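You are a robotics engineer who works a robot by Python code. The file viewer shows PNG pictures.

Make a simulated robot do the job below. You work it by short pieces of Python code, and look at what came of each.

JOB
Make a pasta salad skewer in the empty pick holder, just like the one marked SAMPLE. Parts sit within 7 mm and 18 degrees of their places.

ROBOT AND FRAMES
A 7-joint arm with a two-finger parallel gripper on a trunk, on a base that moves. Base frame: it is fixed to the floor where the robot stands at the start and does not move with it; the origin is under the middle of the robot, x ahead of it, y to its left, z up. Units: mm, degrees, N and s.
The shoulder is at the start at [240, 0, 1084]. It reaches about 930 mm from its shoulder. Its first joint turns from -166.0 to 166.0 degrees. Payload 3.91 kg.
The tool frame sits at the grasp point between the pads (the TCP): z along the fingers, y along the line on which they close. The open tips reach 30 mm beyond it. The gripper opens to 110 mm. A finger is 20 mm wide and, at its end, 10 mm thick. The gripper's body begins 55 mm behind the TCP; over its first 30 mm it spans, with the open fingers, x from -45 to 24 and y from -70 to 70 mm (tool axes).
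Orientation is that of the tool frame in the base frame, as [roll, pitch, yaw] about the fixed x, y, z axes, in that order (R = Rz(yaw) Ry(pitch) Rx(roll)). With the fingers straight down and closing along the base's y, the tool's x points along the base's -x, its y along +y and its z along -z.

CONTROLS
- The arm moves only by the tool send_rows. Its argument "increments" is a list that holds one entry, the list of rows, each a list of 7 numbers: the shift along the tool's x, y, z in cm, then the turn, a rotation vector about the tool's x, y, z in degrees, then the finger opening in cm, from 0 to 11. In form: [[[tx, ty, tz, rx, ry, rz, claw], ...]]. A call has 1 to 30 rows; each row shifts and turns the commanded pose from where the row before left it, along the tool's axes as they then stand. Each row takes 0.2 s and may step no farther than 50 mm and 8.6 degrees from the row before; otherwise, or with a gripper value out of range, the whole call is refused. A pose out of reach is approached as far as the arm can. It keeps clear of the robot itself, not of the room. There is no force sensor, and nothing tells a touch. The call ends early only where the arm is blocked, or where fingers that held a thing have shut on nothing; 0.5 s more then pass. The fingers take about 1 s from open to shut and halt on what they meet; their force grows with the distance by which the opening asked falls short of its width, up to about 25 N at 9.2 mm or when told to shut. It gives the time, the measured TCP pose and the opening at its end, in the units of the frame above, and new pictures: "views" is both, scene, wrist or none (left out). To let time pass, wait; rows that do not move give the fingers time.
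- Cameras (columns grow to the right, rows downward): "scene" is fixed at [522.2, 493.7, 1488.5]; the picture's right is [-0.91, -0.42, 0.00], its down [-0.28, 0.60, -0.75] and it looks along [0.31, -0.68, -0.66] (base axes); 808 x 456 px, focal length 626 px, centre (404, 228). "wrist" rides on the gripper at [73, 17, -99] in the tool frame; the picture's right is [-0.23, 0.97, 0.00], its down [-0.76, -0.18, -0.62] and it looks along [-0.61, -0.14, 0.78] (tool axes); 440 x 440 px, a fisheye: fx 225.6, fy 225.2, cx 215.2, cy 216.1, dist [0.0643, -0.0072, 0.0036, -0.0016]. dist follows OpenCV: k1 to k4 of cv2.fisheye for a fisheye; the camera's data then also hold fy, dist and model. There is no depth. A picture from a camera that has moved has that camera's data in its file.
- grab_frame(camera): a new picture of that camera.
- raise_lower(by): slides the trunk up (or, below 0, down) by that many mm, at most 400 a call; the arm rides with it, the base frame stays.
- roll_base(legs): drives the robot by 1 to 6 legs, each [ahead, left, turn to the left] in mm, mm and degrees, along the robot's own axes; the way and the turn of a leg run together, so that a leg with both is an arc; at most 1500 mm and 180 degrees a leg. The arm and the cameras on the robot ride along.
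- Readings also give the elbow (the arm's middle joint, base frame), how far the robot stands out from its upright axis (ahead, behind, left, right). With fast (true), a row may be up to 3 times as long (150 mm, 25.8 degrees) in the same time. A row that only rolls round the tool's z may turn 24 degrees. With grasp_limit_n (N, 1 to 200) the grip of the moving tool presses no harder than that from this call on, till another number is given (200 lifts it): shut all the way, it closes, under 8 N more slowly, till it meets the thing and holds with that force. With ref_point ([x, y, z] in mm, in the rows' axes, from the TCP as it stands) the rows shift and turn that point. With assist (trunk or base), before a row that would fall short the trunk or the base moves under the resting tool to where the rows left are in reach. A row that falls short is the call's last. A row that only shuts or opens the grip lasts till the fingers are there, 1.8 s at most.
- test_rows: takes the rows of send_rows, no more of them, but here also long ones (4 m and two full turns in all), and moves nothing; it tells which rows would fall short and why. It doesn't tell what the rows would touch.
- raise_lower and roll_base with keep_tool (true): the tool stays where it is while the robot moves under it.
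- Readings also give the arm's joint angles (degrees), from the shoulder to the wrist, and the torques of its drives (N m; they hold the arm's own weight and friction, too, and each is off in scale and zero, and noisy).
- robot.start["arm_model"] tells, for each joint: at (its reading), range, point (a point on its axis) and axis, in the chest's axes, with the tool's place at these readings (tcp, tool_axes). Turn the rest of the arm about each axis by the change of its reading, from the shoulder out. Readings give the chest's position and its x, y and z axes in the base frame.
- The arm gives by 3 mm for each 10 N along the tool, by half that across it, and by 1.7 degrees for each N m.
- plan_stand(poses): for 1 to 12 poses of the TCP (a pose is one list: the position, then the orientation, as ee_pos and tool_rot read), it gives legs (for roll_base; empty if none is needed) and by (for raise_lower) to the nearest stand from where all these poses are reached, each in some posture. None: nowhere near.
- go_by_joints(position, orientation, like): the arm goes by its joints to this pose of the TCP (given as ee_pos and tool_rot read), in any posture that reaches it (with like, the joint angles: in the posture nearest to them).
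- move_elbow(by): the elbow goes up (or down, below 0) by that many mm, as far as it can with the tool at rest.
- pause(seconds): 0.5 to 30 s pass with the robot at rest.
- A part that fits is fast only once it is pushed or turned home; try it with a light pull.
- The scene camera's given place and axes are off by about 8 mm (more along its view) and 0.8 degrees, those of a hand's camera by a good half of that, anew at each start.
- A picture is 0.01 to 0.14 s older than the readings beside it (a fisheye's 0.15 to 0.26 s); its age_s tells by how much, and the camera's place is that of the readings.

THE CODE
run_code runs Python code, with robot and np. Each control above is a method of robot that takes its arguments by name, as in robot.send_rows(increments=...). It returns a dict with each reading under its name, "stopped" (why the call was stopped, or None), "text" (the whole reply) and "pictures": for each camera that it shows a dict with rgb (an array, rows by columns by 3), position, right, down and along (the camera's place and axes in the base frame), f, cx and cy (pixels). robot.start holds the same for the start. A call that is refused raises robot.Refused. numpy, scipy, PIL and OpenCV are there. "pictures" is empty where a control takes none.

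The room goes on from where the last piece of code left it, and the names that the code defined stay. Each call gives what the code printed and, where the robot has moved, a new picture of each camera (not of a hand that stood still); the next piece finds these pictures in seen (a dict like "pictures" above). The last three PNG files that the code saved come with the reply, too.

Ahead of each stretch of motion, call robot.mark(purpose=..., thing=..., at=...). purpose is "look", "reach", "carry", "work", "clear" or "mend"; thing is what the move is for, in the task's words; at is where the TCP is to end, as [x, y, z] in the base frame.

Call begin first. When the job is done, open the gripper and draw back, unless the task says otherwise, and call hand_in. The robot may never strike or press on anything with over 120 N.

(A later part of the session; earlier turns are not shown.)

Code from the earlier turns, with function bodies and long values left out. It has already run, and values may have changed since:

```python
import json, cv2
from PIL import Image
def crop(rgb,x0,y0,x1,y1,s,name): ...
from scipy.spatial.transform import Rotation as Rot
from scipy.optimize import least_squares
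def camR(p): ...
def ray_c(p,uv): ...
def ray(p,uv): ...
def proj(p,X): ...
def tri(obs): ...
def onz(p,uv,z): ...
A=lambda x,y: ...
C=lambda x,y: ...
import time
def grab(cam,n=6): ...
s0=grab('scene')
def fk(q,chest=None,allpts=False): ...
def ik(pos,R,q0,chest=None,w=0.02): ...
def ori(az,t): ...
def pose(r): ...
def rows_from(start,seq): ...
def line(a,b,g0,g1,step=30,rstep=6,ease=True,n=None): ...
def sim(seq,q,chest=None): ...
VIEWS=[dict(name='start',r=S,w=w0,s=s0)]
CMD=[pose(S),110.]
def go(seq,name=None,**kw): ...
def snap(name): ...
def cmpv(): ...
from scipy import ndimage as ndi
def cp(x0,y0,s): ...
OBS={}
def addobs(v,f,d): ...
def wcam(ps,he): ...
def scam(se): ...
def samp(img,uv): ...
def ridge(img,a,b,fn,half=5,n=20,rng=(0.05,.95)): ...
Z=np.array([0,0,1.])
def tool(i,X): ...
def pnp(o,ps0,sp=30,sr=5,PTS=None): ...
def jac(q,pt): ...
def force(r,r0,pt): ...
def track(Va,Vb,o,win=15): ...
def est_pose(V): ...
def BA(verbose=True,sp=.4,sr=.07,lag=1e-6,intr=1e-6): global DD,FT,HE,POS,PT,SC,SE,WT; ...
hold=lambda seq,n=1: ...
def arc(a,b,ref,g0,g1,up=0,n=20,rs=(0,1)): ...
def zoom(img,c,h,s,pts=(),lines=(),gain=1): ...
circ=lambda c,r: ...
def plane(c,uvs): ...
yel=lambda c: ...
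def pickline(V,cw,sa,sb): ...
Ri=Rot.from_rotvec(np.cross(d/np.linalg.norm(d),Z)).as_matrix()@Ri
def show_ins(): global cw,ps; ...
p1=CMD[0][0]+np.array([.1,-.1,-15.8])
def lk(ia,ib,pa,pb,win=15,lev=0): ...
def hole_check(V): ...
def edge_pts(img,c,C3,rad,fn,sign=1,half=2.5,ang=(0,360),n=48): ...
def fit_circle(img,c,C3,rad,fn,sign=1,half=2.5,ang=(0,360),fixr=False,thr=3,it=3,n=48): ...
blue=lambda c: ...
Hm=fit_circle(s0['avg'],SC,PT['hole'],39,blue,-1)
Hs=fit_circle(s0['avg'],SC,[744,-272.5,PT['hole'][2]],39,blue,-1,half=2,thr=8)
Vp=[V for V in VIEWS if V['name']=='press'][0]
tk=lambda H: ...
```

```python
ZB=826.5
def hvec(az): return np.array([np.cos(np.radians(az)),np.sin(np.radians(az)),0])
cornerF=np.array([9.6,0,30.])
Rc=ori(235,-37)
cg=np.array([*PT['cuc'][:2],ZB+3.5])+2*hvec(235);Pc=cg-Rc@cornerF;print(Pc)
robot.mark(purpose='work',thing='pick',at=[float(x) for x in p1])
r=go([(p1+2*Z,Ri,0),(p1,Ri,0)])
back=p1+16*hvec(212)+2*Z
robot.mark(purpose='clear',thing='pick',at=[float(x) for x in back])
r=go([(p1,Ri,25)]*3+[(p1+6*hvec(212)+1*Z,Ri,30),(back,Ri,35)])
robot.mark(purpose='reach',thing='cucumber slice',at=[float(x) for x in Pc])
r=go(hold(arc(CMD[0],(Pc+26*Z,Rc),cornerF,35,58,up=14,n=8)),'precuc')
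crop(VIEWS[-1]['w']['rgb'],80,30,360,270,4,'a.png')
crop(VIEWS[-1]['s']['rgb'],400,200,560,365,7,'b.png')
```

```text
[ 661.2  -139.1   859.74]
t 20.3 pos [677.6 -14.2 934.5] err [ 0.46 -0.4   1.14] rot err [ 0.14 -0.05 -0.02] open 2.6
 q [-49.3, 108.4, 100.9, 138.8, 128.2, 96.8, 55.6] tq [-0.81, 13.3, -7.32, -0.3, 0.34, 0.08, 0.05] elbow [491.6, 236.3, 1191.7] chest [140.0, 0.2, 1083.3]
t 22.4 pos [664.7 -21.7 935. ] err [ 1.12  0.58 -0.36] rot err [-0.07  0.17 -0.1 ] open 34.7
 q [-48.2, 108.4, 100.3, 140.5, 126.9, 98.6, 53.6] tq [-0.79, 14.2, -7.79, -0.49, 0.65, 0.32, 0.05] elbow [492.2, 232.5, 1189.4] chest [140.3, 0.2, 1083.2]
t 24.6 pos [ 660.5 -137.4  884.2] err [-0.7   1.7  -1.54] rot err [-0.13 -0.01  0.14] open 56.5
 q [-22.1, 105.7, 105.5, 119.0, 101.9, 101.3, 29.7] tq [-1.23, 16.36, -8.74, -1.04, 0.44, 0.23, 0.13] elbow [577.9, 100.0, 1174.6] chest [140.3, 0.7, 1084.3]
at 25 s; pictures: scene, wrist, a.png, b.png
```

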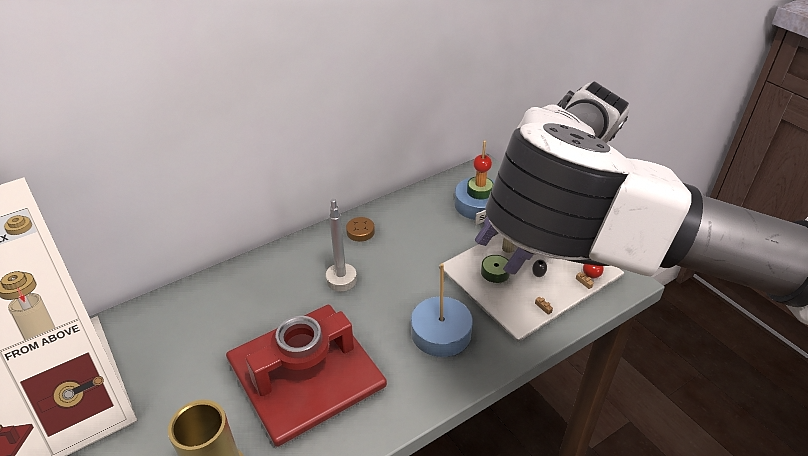

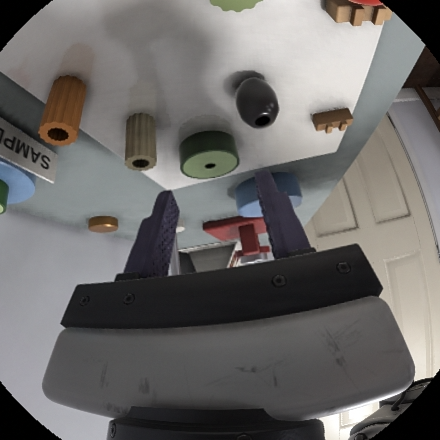

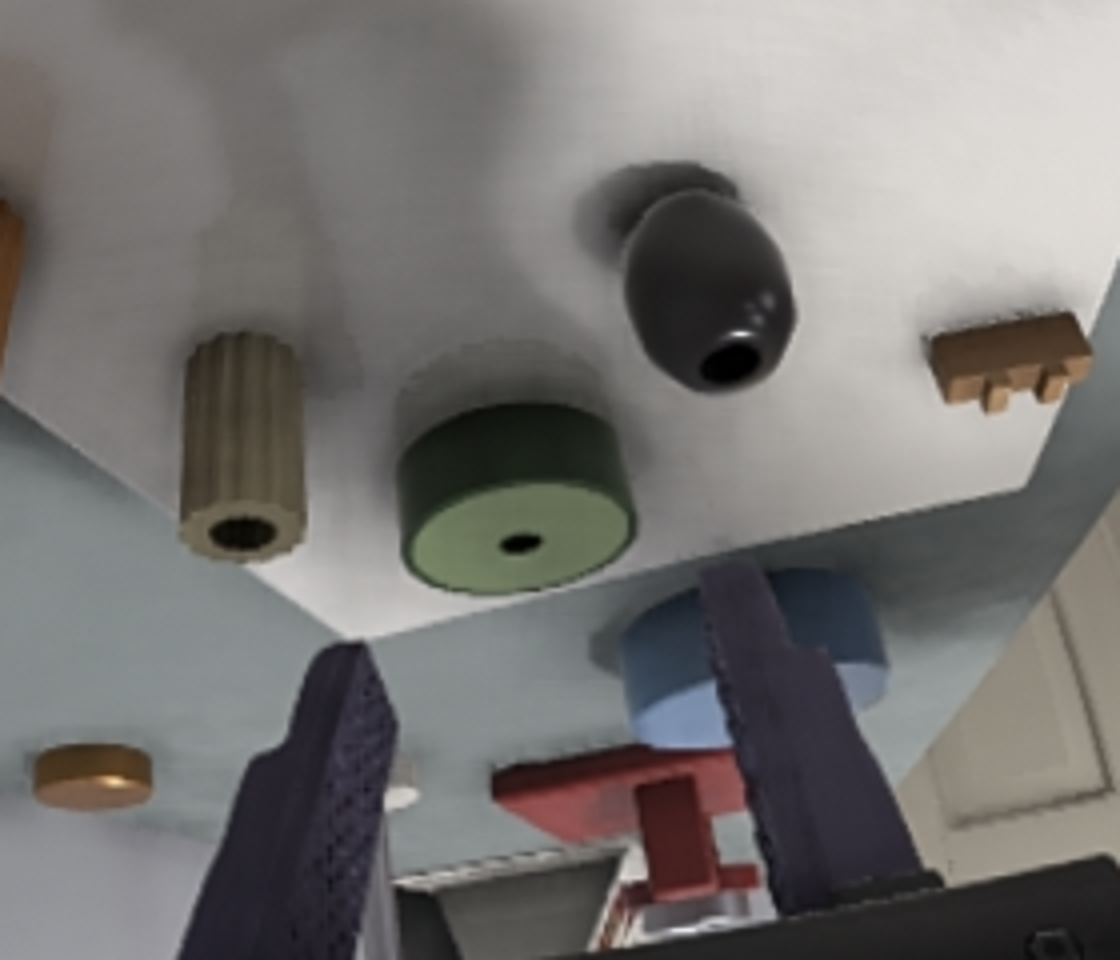

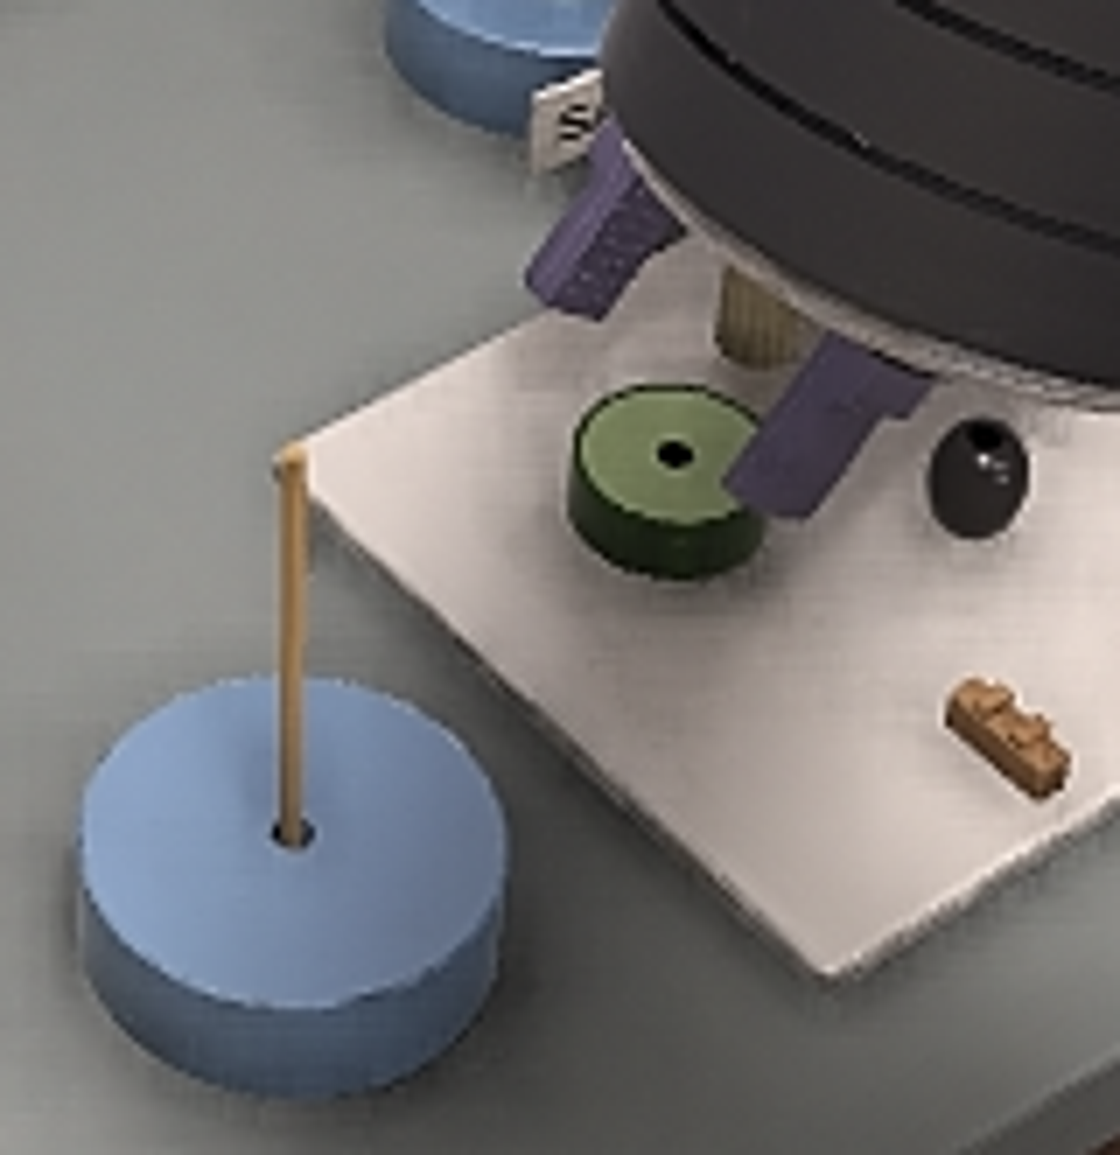

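```python
iv=len(VIEWS)-1;iv_precuc=iv
addobs(iv,cp(80,30,4),dict(cuc=(521,543),beige=(244,533),olive=(731,361),bc2=(1027,488),bc4=(352,643),button=(93,792),fL=(364,641),fLb=(400,727),fR=(698,570)))
def blob(img,c,h=6):
    c=np.array(c,float)
    for it in range(2):
        g=np.arange(-h,h+.01,.25);G=np.stack(np.meshgrid(g,g),-1)+c;I=samp(img,G).max(-1)
        lo_=I[len(g)//3:-len(g)//3,len(g)//3:-len(g)//3].min();hi_=np.median(np.r_[I[0],I[-1],I[:,0],I[:,-1]]);lab,n=ndi.label(I<(lo_+hi_)/2)
        m=ndi.binary_fill_holes(lab==lab[len(g)//2,len(g)//2]);c=G[m].mean(0)
    return c,m.sum()/16
print(blob(VIEWS[iv]['w']['avg'],(58,134),11),blob(VIEWS[iv]['w']['avg'],OBS[(iv,'cuc')],7),OBS[(iv,'cuc')])
OBS[(iv,'orange')]=blob(VIEWS[iv]['w']['avg'],(58,134),11)[0]
t0=time.time();BA(2,sp=1.2,sr=.2);print(time.time()-t0)
c=wcam(POS[iv],HE)
print('corner now',POS[iv][0]+POS[iv][1]@cornerF,'want',cg+26*Z,'up in tool',POS[iv][1].T@Z)
green=lambda c:c[...,1]
for v in(4,6):
    cc=wcam(POS[v],HE);print(fit_circle(VIEWS[v]['w']['avg'],cc,PT['cuc'],18.5,green,-1),fit_circle(VIEWS[v]['w']['avg'],cc,PT['cuc'],3.3,green,1,half=1.5))
print(fit_circle(VIEWS[4]['w']['avg'],wcam(POS[4],HE),PT['orange'],3.7,lambda c:c[...,0],1,half=1.5),fit_circle(VIEWS[4]['w']['avg'],wcam(POS[4],HE),PT['tom'],3.5,lambda c:c[...,0],1,half=1.5))
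```

```text
(array([ 57.53, 133.87]), np.float64(196.5)) (array([209.72, 165.43]), np.float64(36.3125)) [209.75 165.25]
scene bc2 [-1.35  0.22]
0 olive [-0.11  0.31]
0 tomc [-0.3  -0.01]
2 fR [-0.51  0.34]
3 orange [-0.36  0.28]
3 olive [ 0.02 -0.31]
0 fL [-0.11  0.91]
4 bc2 [-0.1  1. ]
7 bc2 [ 0.75 -1.14]
8 beige [0.12 0.31]
cost 67.4526824510546 418 HE [ 8.31  2.43 -4.02 -0.19  0.13  0.24] [0.63 0.36 0.68 0.12 0.13 0.12] 
SE [-2.09  2.54 -7.54  0.62 -0.4  -0.09] 
FT [ 9.32 29.6   0.82 -0.05  0.   -0.    0.    0.   -0.    0.  ] [0.29 0.61 0.13 0.44 0.   0.   0.   0.   0.   0.  ]
[[ 0.14  0.79 -0.19  0.05 -0.04 -0.  ]
 [ 0.8  -0.66  0.59  0.03 -0.12 -0.21]
 [-0.19 -0.17  0.28  0.05  0.07 -0.38]
 [-0.16  0.22  0.78 -0.04 -0.15  0.03]
 [ 0.07 -1.3   3.19 -0.06  0.04 -0.02]
 [-0.01  0.66  0.07  0.04 -0.05  0.04]
 [-0.43  0.68 -0.61 -0.09  0.05 -0.  ]
 [-0.34  0.74 -0.77 -0.09 -0.04  0.16]
 [-0.17  0.9  -1.38  0.16  0.05  0.14]
 [-0.14 -1.38 -0.36 -0.17  0.14  0.2 ]
 [-0.    0.    0.   -0.    0.    0.  ]
 [ 0.   -0.    0.    0.    0.    0.  ]
 [ 0.    0.   -0.    0.   -0.   -0.  ]
 [-0.   -0.   -0.    0.   -0.    0.  ]
 [ 0.    0.   -0.    0.   -0.    0.  ]
 [ 0.56 -0.8  -0.25  0.19  0.07 -0.07]]
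bc1 [ 498.74 -205.31  825.95] [0.64 0.72 0.9 ]
bc2 [603.13 -25.1  826.04] [0.56 0.65 0.9 ]
bc3 [ 644.46 -289.73  826.06] [0.7  0.96 0.91]
bc4 [ 748.98 -109.31  825.86] [0.9  0.63 0.9 ]
beige [ 666.93 -183.09  855.16] [0.59 0.58 0.78]
button [ 890.04 -133.57  830.8 ] [1.61 1.04 1.22]
cuc [ 668.22 -129.02  841.97] [0.58 0.54 0.81]
green [ 577.61 -207.62  855.  ] [0.53 0.61 0.79]
hole [700.81  -0.79 847.58] [0.78 0.87 0.97]
olive [ 610.54 -150.82  851.  ] [0.51 0.54 0.79]
orange [ 659.24 -227.12  855.06] [0.61 0.64 0.8 ]
pickA [629.09 -52.53 829.67] [0.65 0.67 1.29]
pickB [ 568.95 -156.55  829.59] [0.55 0.69 1.07]
pinbase [866.82 -29.39 834.19] [1.58 1.18 1.43]
pintop [866.99 -30.59 969.5 ] [1.41 1.17 1.21]
stip [ 743.37 -271.75  945.61] [1.36 1.49 1.36]
stom [ 743.63 -272.53  902.93] [0.88 0.82 0.9 ]
tom [ 540.88 -181.33  850.49] [0.52 0.59 0.81]
tomc [ 541.   -181.21  839.35] [0.53 0.61 0.86]
board 208.26231986741334 168.41098601577258 825.9492106813378 pick 120.15099402176959 829.591326056911 corner [616.15 -72.82 828.04] hole [700.81  -0.79 847.58] 

11.981250762939453
corner now [ 667.5  -130.67  854.09] want [ 667.16 -130.59  856.  ] up in tool [-0.6  0.  -0.8]
(array([ 668.37, -128.9 ,  841.97]), np.float64(19.07305182350612), np.float64(0.08429942783370947), 48) (array([ 668.37, -128.92,  841.97]), np.float64(3.775387709862795), np.float64(0.07966568962478715), 48)
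(array([ 668.23, -128.84,  841.97]), np.float64(19.113164143524173), np.float64(0.07606472816751797), 48) (array([ 668.21, -128.83,  841.97]), np.float64(3.7195712216914005), np.float64(0.08495604403464863), 48)
(array([ 659.27, -227.15,  855.06]), np.float64(4.410928762318082), np.float64(0.010805530392678175), 48) (array([ 541.1 , -180.75,  850.49]), np.float64(2.882996003238373), np.float64(0.11918986925866415), 48)
at 25 s; pictures: none, as the robot has not moved
```

```python
ZB=827.7
Pc=CMD[0][0]+np.array([-.3,0,-23])
robot.mark(purpose='reach',thing='cucumber slice',at=[float(x) for x in Pc])
r=go(line(CMD[0],(Pc,Rc),58,52,n=3))
r=go([(Pc,Rc,0)],'gripcuc',grasp_limit_n=12)
crop(VIEWS[-1]['w']['rgb'],80,60,360,280,4,'a.png')
```

```text
t 25.8 pos [ 661.7 -140.4  862.5] err [ 0.8  -1.3  -0.24] rot err [ 0.04 -0.12  0.04] open 53.5
 q [-21.2, 103.9, 108.1, 118.5, 104.1, 100.1, 28.5] tq [-1.45, 17.64, -9.03, -0.37, 0.35, 0.3, 0.12] elbow [577.7, 99.2, 1161.4] chest [140.3, 0.6, 1084.3]
t 27.2 pos [ 661.7 -140.4  862.6] err [ 0.8  -1.3  -0.14] rot err [ 0.04 -0.12  0.04] open 40.5
 q [-21.2, 103.9, 108.1, 118.5, 104.1, 100.1, 28.5] tq [-1.16, 17.33, -8.93, -0.55, 0.33, 0.34, 0.08] elbow [580.5, 94.1, 1160.9] chest [140.3, 0.6, 1084.3]
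at 27 s; pictures: scene, wrist, a.png
```

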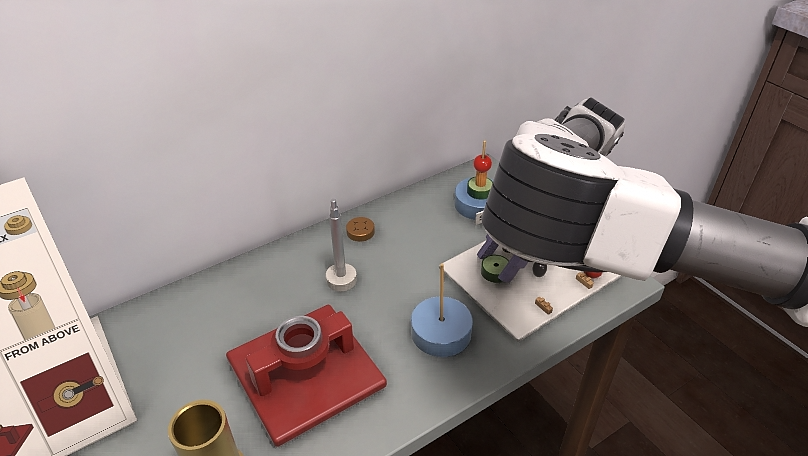

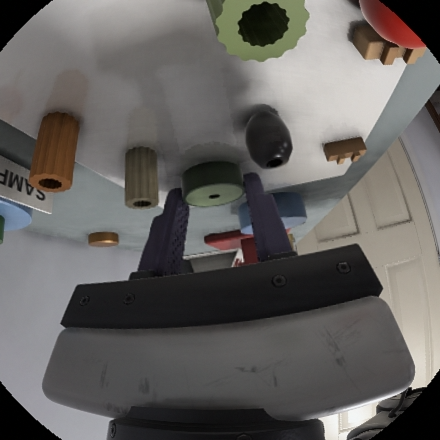

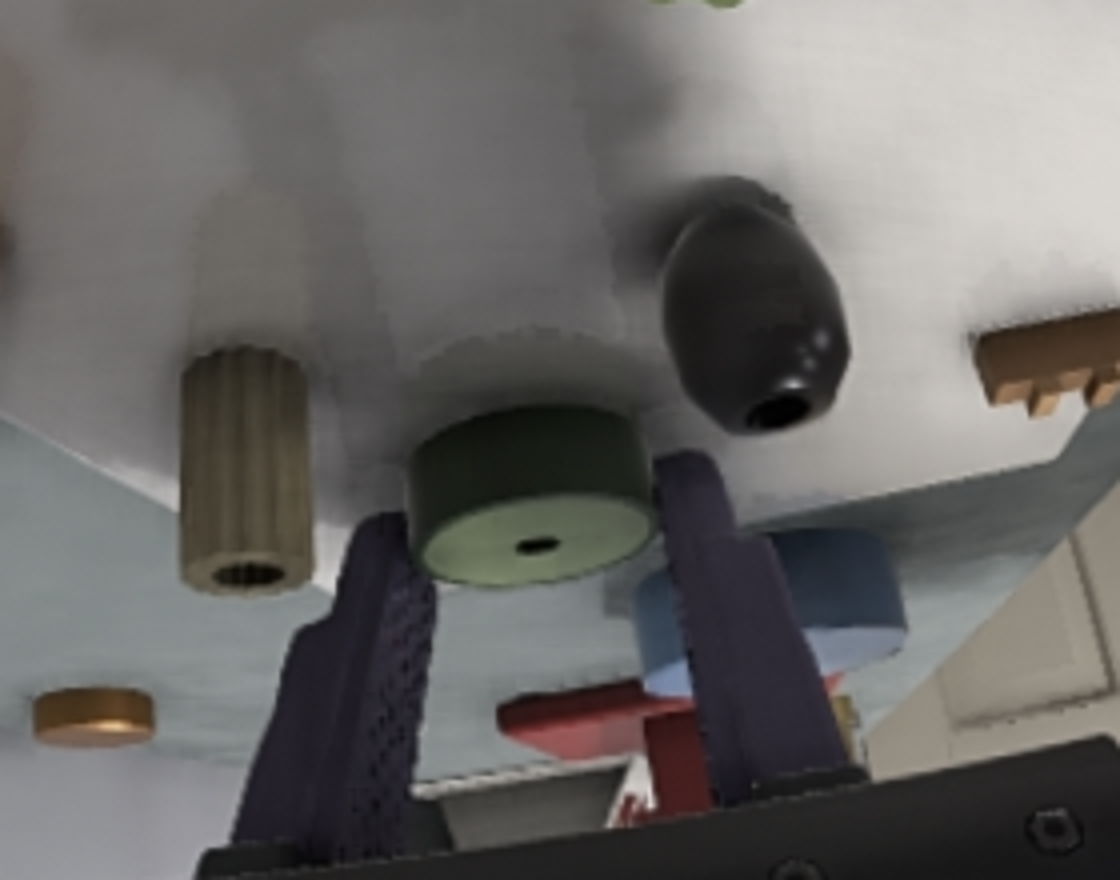

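```python
f_=cp(80,60,4);V=VIEWS[-1]
o={k:f_(*v) for k,v in dict(beige=(249,574),olive=(779,411),bc2=(1058,461),button=(94,731)).items()}
o['orange']=blob(V['w']['avg'],(50,183),11)[0]
ps,x,c=pnp(o,est_pose(V),sp=1.2,sr=.2);print(x,c)
hT=ps[1].T@(onz(wcam(ps,HE),f_(538,545),842)-ps[0]);upT=ps[1].T@Z;print('hole by ray',hT,'by map',ps[1].T@(PT['cuc']-ps[0]),upT)
print('green pasta',proj(wcam(ps,HE),PT['green']))
sp_=grab('scene',8)
H0=PT['hole'].copy();ZT=H0[2]+97
uv,wd=ridge(sp_['avg'],proj(SC,H0),cp(400,200,7)(291,452),yel,half=4.5,n=20,rng=(.1,.85))
k=np.polyfit(uv[:,1],uv[:,0],1);vt=cp(400,200,7)(291,454)[1];T0=onz(SC,(np.polyval(k,vt),vt),ZT);print('top',T0,T0-H0,'base px off',np.polyval(k,proj(SC,H0)[1])-proj(SC,H0)[0])
Image.fromarray(np.hstack([zoom(sp_['avg'],proj(SC,T0),10,28,[],[proj(SC,circ(T0,2))]),zoom(sp_['avg'],proj(SC,H0),10,28,[],[proj(SC,circ(H0,4))])])).save('c.png')
```

```text
[-0.55  0.44 -0.53 -0.04 -0.17 -0.04] 2.7985327460008325
hole by ray [ 1.32 -0.06 22.81] by map [ 1.52  0.35 22.69] [-0.6  -0.01 -0.8 ]
green pasta [264.03  24.  ]
top [704.16  -2.71 944.58] [ 3.35 -1.92 97.  ] base px off -0.3804627343871516
at 27 s; pictures: c.png
```

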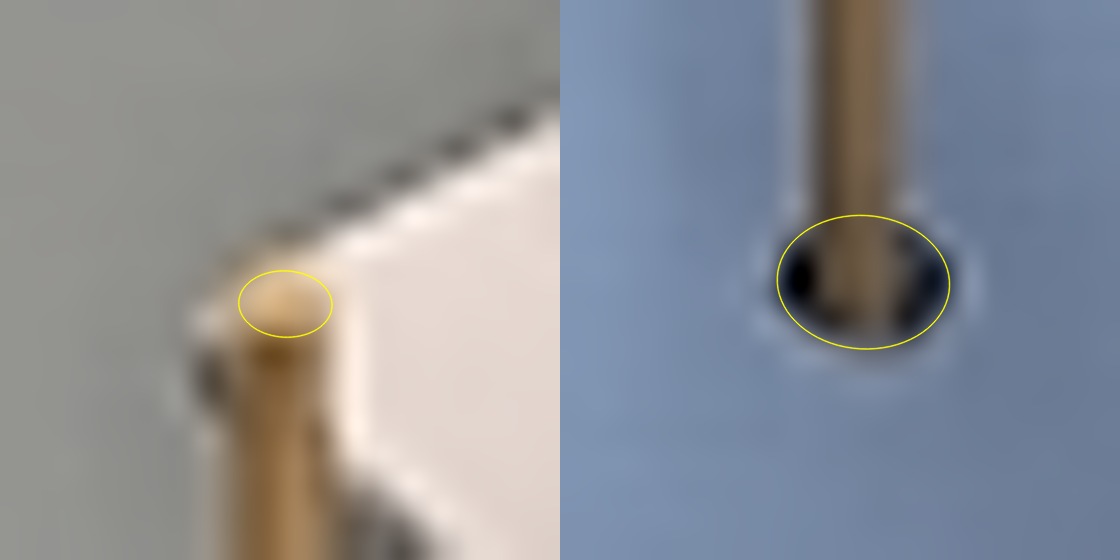

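```python
def bez(a,b,ref,g0,g1,d0,d1,n=12,rs=(0.1,.95),gs=(0,1)):
    (p,R),(p2,R2)=a,b;A_=p+R@ref;B_=p2+R2@ref;rv=Rot.from_matrix(R.T@R2).as_rotvec();out=[]
    for i in range(1,n+1):
        s=i/n;s=.4*s+.6*(3*s*s-2*s**3);sr=np.clip((s-rs[0])/(rs[1]-rs[0]),0,1);Rs=R@Rot.from_rotvec(rv*sr).as_matrix()
        X=(1-s)**3*A_+3*s*(1-s)**2*(A_+d0)+3*s*s*(1-s)*(B_+d1)+s**3*B_
        out.append((X-Rs@ref,Rs,g0+(g1-g0)*np.clip((s-gs[0])/(gs[1]-gs[0]),0,1)))
    return out
bT=hT-14.3*upT
Rt=ori(215,-37);Pt=T0+12*Z-Rt@bT
seq=bez(CMD[0],(Pt,Rt),bT,0,0,125*Z,35*Z,n=13)
print(np.array([p+R@bT-T0 for p,R,g in seq]))
robot.mark(purpose='carry',thing='cucumber slice',at=[float(x) for x in H0-Rt@bT])
r=go(hold(seq),'cucabove')
crop(VIEWS[-1]['w']['rgb'],130,30,300,220,6,'a.png')
crop(VIEWS[-1]['s']['rgb'],390,200,510,345,8,'b.png')
```

```text
[[ -35.85 -125.41 -100.27]
 [ -35.02 -122.51  -80.35]
 [ -33.15 -115.97  -57.97]
 [ -30.04 -105.11  -35.55]
 [ -25.78  -90.2   -15.16]
 [ -20.7   -72.42    1.67]
 [ -15.32  -53.61   13.98]
 [ -10.24  -35.83   21.46]
 [  -5.98  -20.92   24.41]
 [  -2.87  -10.06   23.62]
 [  -1.     -3.51   20.31]
 [  -0.18   -0.61   15.93]
 [   0.     -0.     12.  ]]
t 30.2 pos [694.5  -9.3 989.7] err [ 0.68  0.67 -0.19] rot err [ 0.12 -0.04 -0.04] open 40.6
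 q [-54.2, 110.5, 87.5, 129.8, 107.2, 92.5, 68.0] tq [-0.96, 14.68, -9.01, -2.1, 0.72, 0.0, 0.05] elbow [464.9, 249.3, 1209.3] chest [140.5, 0.3, 1083.1]
at 30 s; pictures: scene, wrist, a.png, b.png
```

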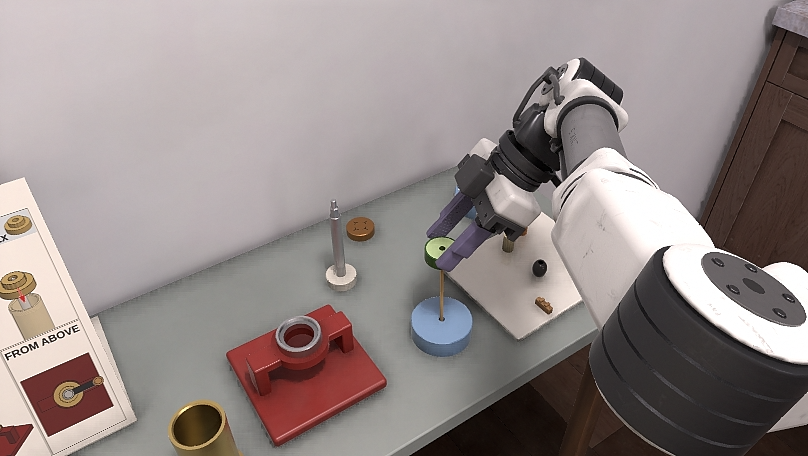

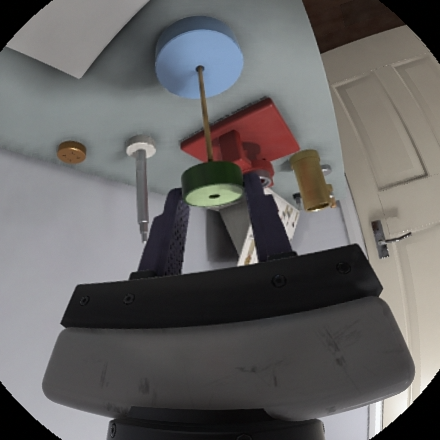

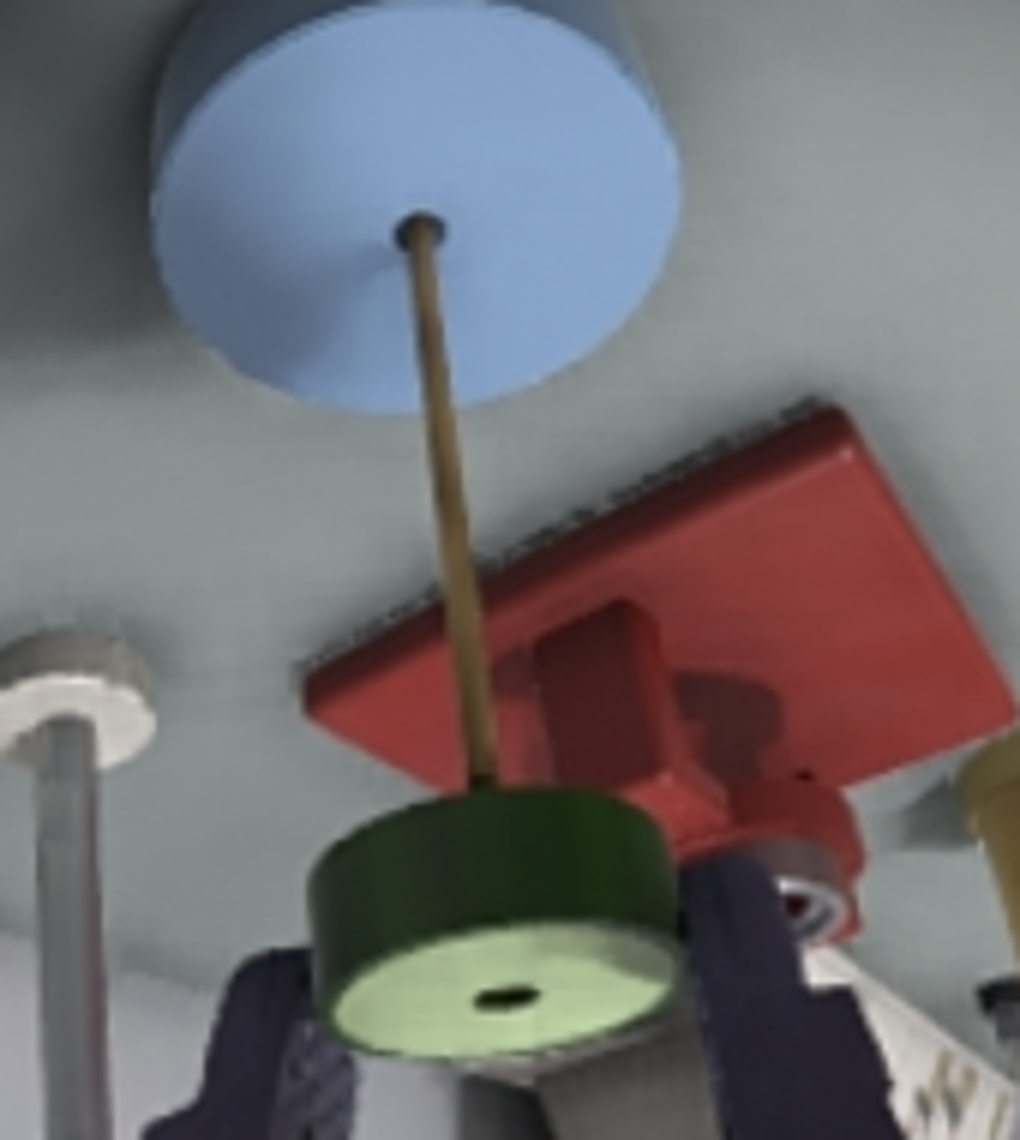

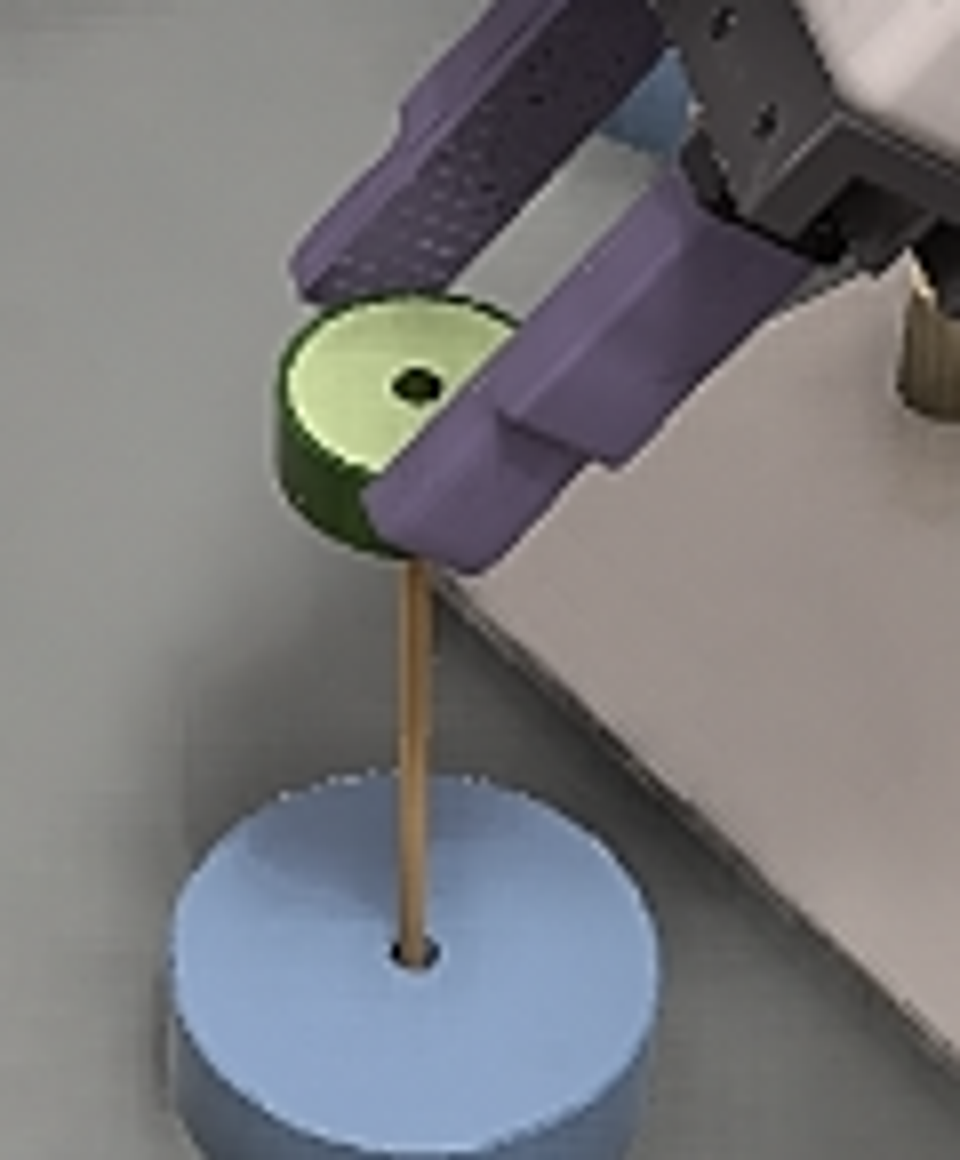

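```python
V=VIEWS[-1];Vref=V;f_=cp(130,30,6)
ps,o=hole_check(V);o['hole']=f_(421,231);oref=dict(o)
ps,x,c=pnp(o,ps,sp=1.5,sr=.25);print(x,c)
cw=wcam(ps,HE)
ygreen=lambda c:c[...,1]-c[...,2]
uv,wd=ridge(V['w']['avg'],f_(421,231),f_(483,785),ygreen,half=6,n=24,rng=(.1,.95))
n1,d1,r1=plane(cw,uv);print(r1)
o_,d_=ray(SC,proj(SC,T0));nS=np.cross(d_,Z);nS/=np.linalg.norm(nS)
T1=np.linalg.solve(np.array([n1,nS,Z]),[d1,nS@T0,ZT]);print('top',T1,T0,tri([(cw,f_(483,786)),(SC,proj(SC,T0))]))
hw_=blob(V['w']['avg'],f_(507,997),8)[0];hs_=blob(V['s']['avg'],cp(390,200,8)(417,386),4.5)[0]
Hc,e=tri([(cw,hw_),(SC,hs_)]);print('cuc hole',Hc,e,'tool',ps[1].T@(Hc-ps[0]),hT,hw_,proj(WT,hT))
up=ps[1]@upT;print('up',np.degrees(up[:2]),'bottom-top',Hc-14.3*up-T1)
```

```text
[ 57.74  23.44 -65.34  -7.03   6.9   -4.88] 23462.516633594132
[-0.01  0.01 -0.05  0.06 -0.03  0.14  0.05 -0.08 -0.08 -0.26 -0.08  0.01  0.03  0.24  0.12  0.12 -0.01  0.04 -0.01 -0.04 -0.08 -0.18 -0.07  0.15]
top [704.32  -3.15 944.58] [704.16  -2.71 944.58] (array([702.94,  -9.3 , 930.02]), array([7.05, 7.05]))
cuc hole [703.61 -11.99 948.89] [11.73 11.73] tool [ 36.94   1.66 -48.32] [ 1.32 -0.06 22.81] [213.94 195.88] [214.   195.75]
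up [7.34 6.38] bottom-top [ -2.55 -10.43  -9.78]
at 30 s; pictures: none, as the robot has not moved
```

```python
c=wcam(est_pose(V),HE)
print({k:(v,proj(c,PT[k])) for k,v in o.items()})
crop(V['w']['rgb'],40,50,240,250,6,'a.png')
```

```text
{'bc4': (array([76.1 , 48.95]), array([79.32, 79.9 ])), 'pintop': (array([165.42, 379.15]), array([142.85, 243.5 ])), 'button': (array([ 71.39, 152.68]), array([ 70.42, 156.05])), 'pinbase': (array([139.64, 148.5 ]), array([140.  , 151.75])), 'hole': (array([199.67,  68.  ]), array([198.75,  69.87]))}
at 30 s; pictures: a.png
```

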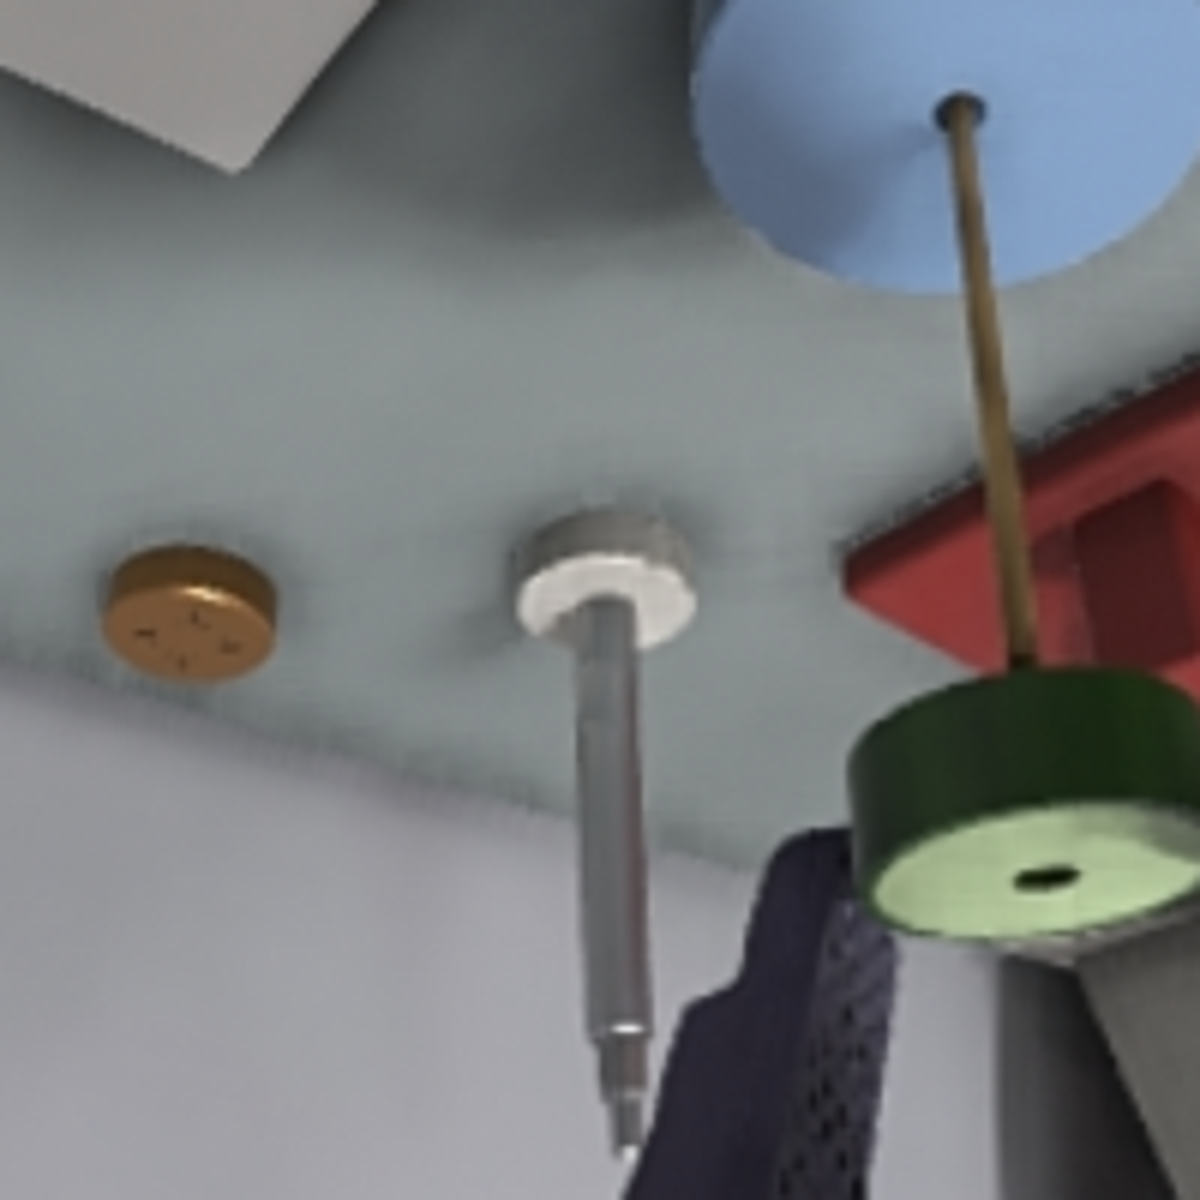

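```python
g_=cp(40,50,6)
oref={k:g_(*v) for k,v in dict(bc4=(238,176),button=(189,635),pinbase=(607,603),pintop=(629,1156),hole=(961,111)).items()}
ps,x,c=pnp(oref,est_pose(V),sp=1.5,sr=.25);print(x,c);psref=ps
cw=wcam(ps,HE)
n1,d1,r1=plane(cw,uv)
T1=np.linalg.solve(np.array([n1,nS,Z]),[d1,nS@T0,ZT]);print('top',T1,T0,tri([(cw,f_(483,786)),(SC,proj(SC,T0))]))
Hc,e=tri([(cw,hw_),(SC,hs_)]);print('cuc hole',Hc,e,'tool',ps[1].T@(Hc-ps[0]),hT)
up=ps[1]@upT;print('up',np.degrees(up[:2]),'bottom-top',Hc-14.3*up-T1)
def vplane(c,uv):
    o_,d_=ray(c,uv);n=np.cross(d_,Z);n/=np.linalg.norm(n);return n,n@o_
def vtri(a,b,z): 
    (n1,d1),(n2,d2)=vplane(*a),vplane(*b);return np.linalg.solve(np.array([n1,n2,Z]),[d1,d2,z])
print('by vertical planes',vtri((cw,hw_),(SC,hs_),Hc[2])-14.3*up-T1)
```

```text
[ 1.24 -0.82  0.63  0.25 -0.19 -0.22] 3.1020742942485064
top [704.31  -3.12 944.58] [704.16  -2.71 944.58] (array([704.45,  -3.21, 944.28]), array([0.21, 0.21]))
cuc hole [705.42  -3.99 970.69] [0.14 0.14] tool [ 2.04  0.15 21.72] [ 1.32 -0.06 22.81]
up [ 0.02 -0.54] bottom-top [ 1.1  -0.73 11.81]
by vertical planes [ 1.09 -0.84 11.81]
at 30 s; pictures: none, as the robot has not moved
```

```python
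def relpose(V,Vr,psr,orf):
    e0=est_pose(Vr);e=est_pose(V);g=(e[0]+psr[0]-e0[0],psr[1]@e0[1].T@e[1]);c=wcam(g,HE);cr=wcam(psr,HE);ks=list(orf)
    pa=[proj(cr,PT[k]) for k in ks];pb=[proj(c,PT[k]) for k in ks];o={}
    gr=np.arange(-8,8.1,1);G=np.stack(np.meshgrid(gr,gr),-1)
    from scipy.optimize import minimize
    A_=Vr['w']['avg'].mean(-1);B_=ndi.spline_filter(V['w']['avg'].mean(-1))
    for k,a,b in zip(ks,pa,pb):
        T=ndi.map_coordinates(A_,[(G+a)[...,1],(G+a)[...,0]],order=3).ravel()
        f=lambda d:-np.corrcoef(T,ndi.map_coordinates(B_,[(G+b+d)[...,1],(G+b+d)[...,0]],order=3,prefilter=False).ravel())[0,1]
        d0=min([np.array([i,j],float) for i in range(-4,5) for j in range(-4,5)],key=f)
        m=minimize(f,d0,method='Nelder-Mead',options=dict(initial_simplex=[d0,d0+[.5,0],d0+[0,.5]],xatol=.02))
        if m.fun<-.93:o[k]=b+m.x
    ps,x,cst=pnp(o,g,sp=1.5,sr=.25);print('relpose',list(o),x,cst);return ps
r=go(hold(line(CMD[0],(CMD[0][0]+np.array([-1.1,.8,-9]),Rt),0,0,n=2)),'cucnear')
V=VIEWS[-1];ps=relpose(V,Vref,psref,oref);cw=wcam(ps,HE)
hT=psref[1].T@(Hc-psref[0])
hw_=blob(V['w']['avg'],hw_,8)[0];hs_=blob(V['s']['avg'],proj(SC,ps[0]+ps[1]@hT),4.5)[0]
Hc2,e=tri([(cw,hw_),(SC,hs_)]);up=ps[1]@upT;print(e,'bottom-top',Hc2-14.3*up-T1,'wrist only',ps[0]+ps[1]@hT-14.3*up-T1)
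Image.fromarray(np.hstack([zoom(V['w']['avg'],(210,170),42,8,[hw_],[proj(cw,np.linspace(H0,T1,9))]),zoom(V['s']['avg'],hs_+[0,12],28,12,[hs_],[proj(SC,np.linspace(H0,T1,9))])])).save('c.png')
```

```text
t 31.0 pos [693.2 -10.3 981. ] err [ 0.48 -1.13  0.11] rot err [ 0.12 -0.04 -0.04] open 40.6
 q [-54.1, 110.1, 88.6, 130.4, 108.2, 92.1, 67.2] tq [-1.69, 14.19, -9.05, -1.79, 0.71, 0.0, 0.03] elbow [465.3, 252.4, 1209.3] chest [140.6, 0.3, 1083.1]
relpose ['bc4', 'button', 'pinbase', 'pintop', 'hole'] [-2.13  0.06  0.88  0.01 -0.1   0.23] 17.389073352757702
[0.09 0.09] bottom-top [-0.6   0.25  3.7 ] wrist only [-2.33 -0.59  4.35]
at 31 s; pictures: scene, wrist, c.png
```

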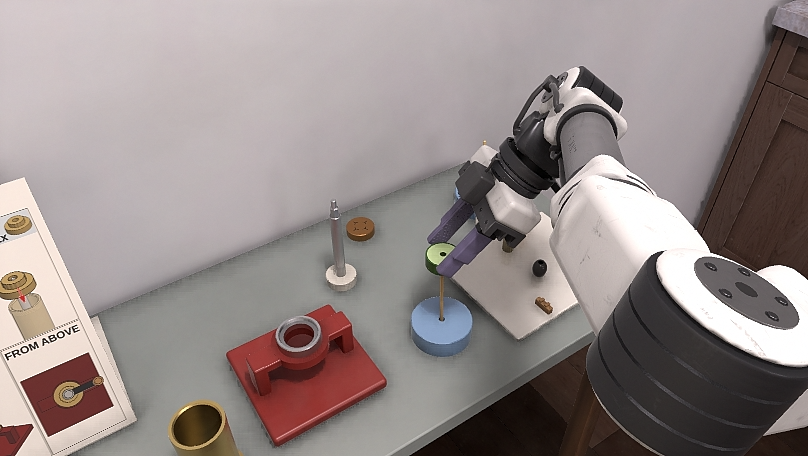

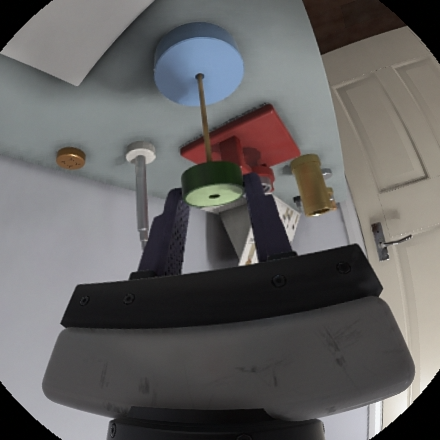

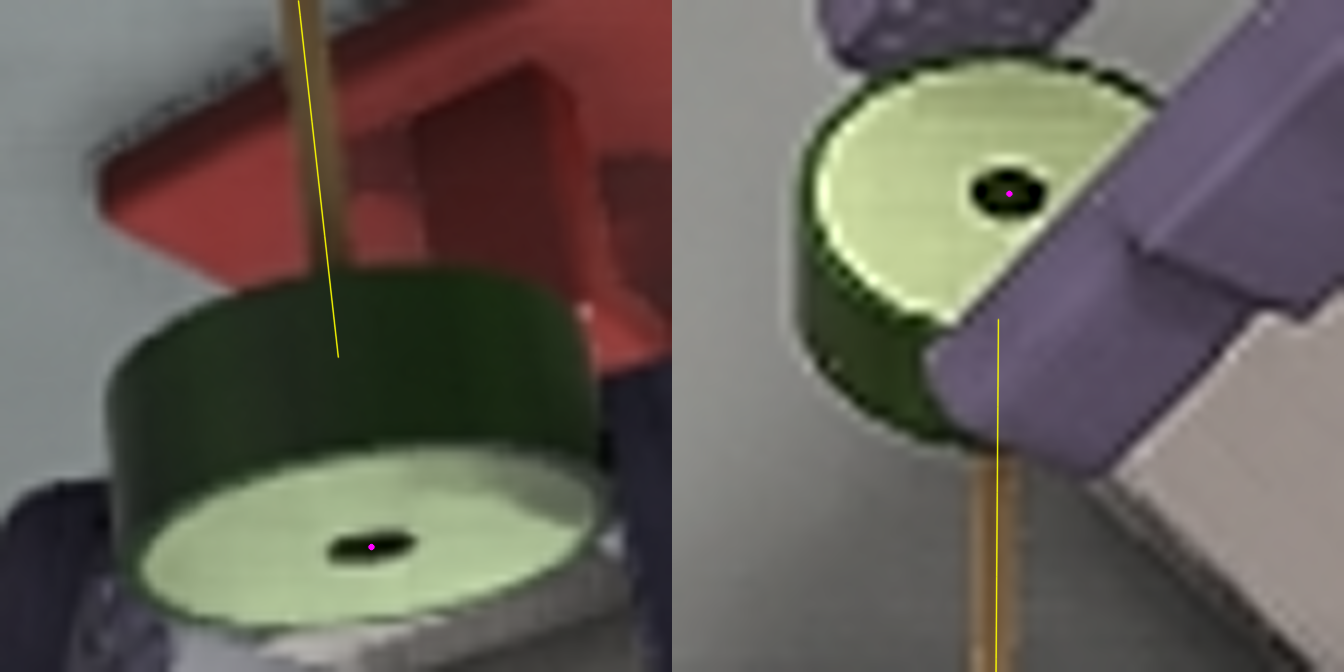

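```python
rfree=r;p0=CMD[0][0]+np.array([.3,-.1,0])
r=go(hold([(p0-k*Z,Rt,0) for k in(2.5,5.5,9,12)]),'cucon')
V=VIEWS[-1];print(force(r,rfree,hT))
ps=relpose(V,Vref,psref,{k:v for k,v in oref.items() if k!='pintop'});cw=wcam(ps,HE)
hw_=blob(V['w']['avg'],hw_,8)[0];hs_=blob(V['s']['avg'],proj(SC,ps[0]+ps[1]@hT),4.5)[0]
Hc2,e=tri([(cw,hw_),(SC,hs_)]);up=ps[1]@upT;print(e,hw_,'bottom-top',Hc2-14.3*up-T1)
Image.fromarray(np.hstack([zoom(V['w']['avg'],(210,170),42,8,[],[proj(cw,np.linspace(H0,T1,9))]),zoom(V['s']['avg'],hs_+[0,12],28,12,[],[proj(SC,np.linspace(H0,T1,9))])])).save('c.png')
```

```text
t 32.2 pos [694.2  -8.8 967.5] err [ 1.18  0.47 -1.39] rot err [ 0.12 -0.04 -0.04] open 40.6
 q [-53.6, 109.3, 90.5, 130.6, 109.8, 91.6, 66.3] tq [-1.16, 14.68, -8.94, -1.66, 0.75, 0.03, 0.08] elbow [466.7, 252.4, 1205.5] chest [140.5, 0.3, 1083.1]
(array([ 0.4 ,  0.3 , -0.72]), array([0.39, 0.36, 0.39, 0.04, 0.03, 0.03, 0.05]))
relpose ['bc4', 'pinbase', 'hole'] [-0.37  0.07 -0.64 -0.02  0.03 -0.02] 0.30032670040204534
[0.02 0.02] [213.92 195.92] bottom-top [-0.05 -0.06 -9.73]
at 32 s; pictures: scene, wrist, c.png
```

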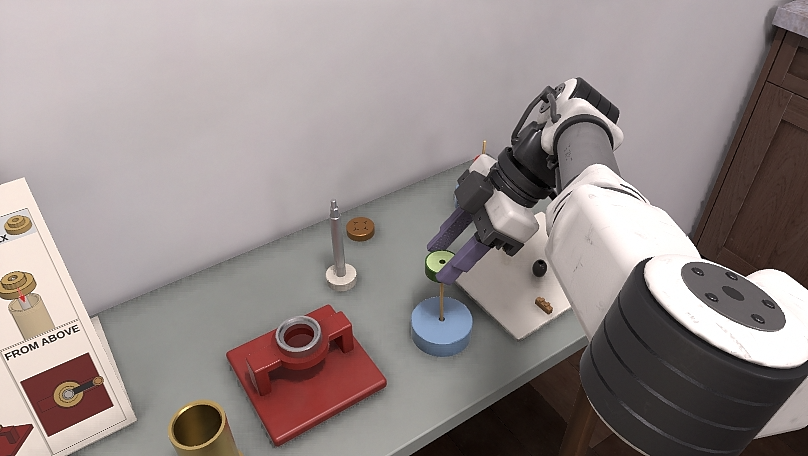

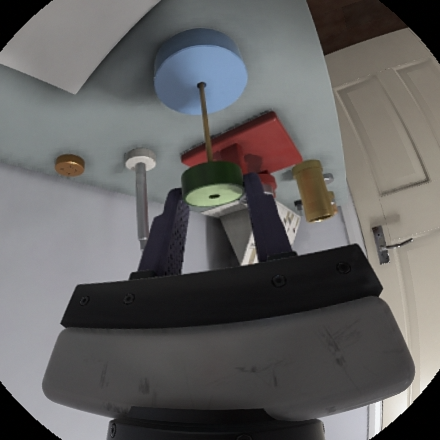

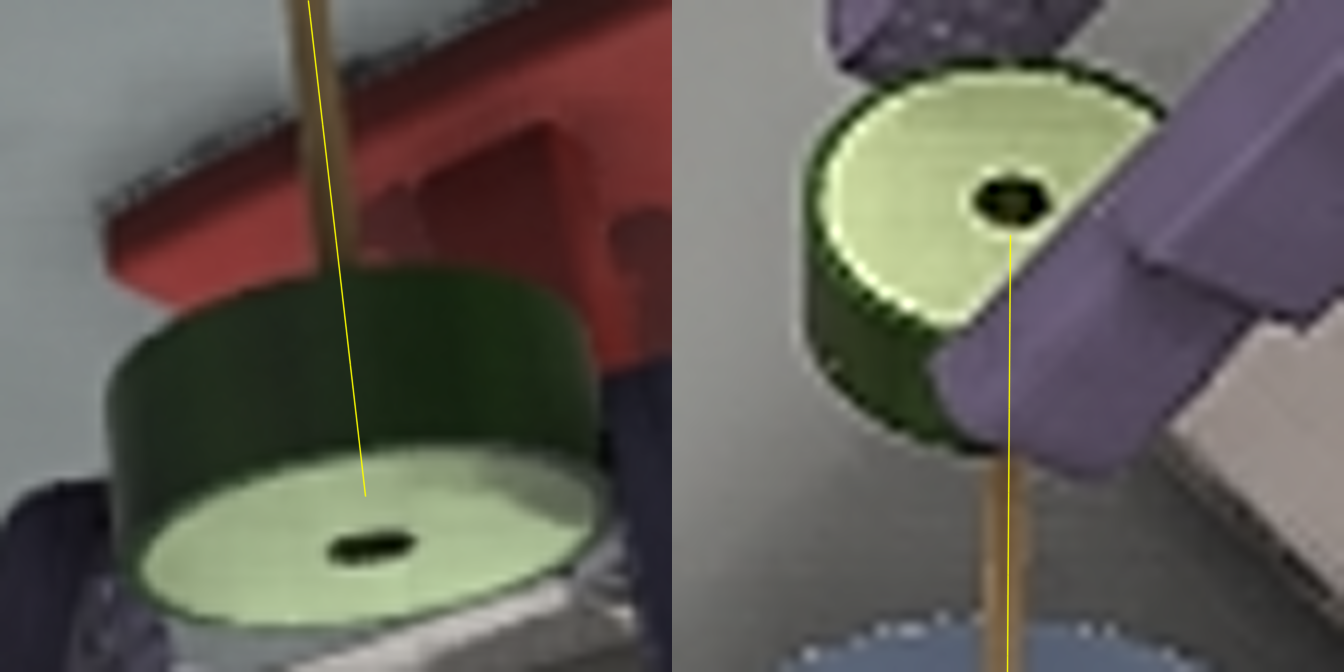

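```python
dl=H0+np.array([.2,0,.3])-(Hc2-14.3*up);print(dl)
p1=CMD[0][0]+dl
robot.mark(purpose='carry',thing='cucumber slice',at=[float(x) for x in p1])
r=go(hold(bez(CMD[0],(p1,Rt),hT,0,0,dl*[.45,.45,.36],-dl*[.05,.05,.22],n=9)),'cucdown')
V=VIEWS[-1];print(force(r,rfree,hT))
crop(V['w']['rgb'],130,110,300,280,6,'a.png')
crop(V['s']['rgb'],390,230,520,365,8,'b.png')
```

```text
[ -3.25   2.39 -86.97]
t 34.3 pos [689.6  -6.3 881.7] err [-0.17  0.58 -0.22] rot err [ 0.06 -0.08 -0.  ] open 40.6
 q [-50.8, 103.3, 103.0, 131.6, 121.9, 88.9, 60.1] tq [-1.48, 15.04, -8.67, -0.01, 0.58, 0.01, 0.07] elbow [488.6, 249.4, 1157.0] chest [138.4, 1.3, 1082.3]
(array([ 3.6 ,  0.97, -2.73]), array([-0.24,  0.72,  0.96,  0.54,  0.25, -0.11,  0.04]))
at 34 s; pictures: scene, wrist, a.png, b.png
```

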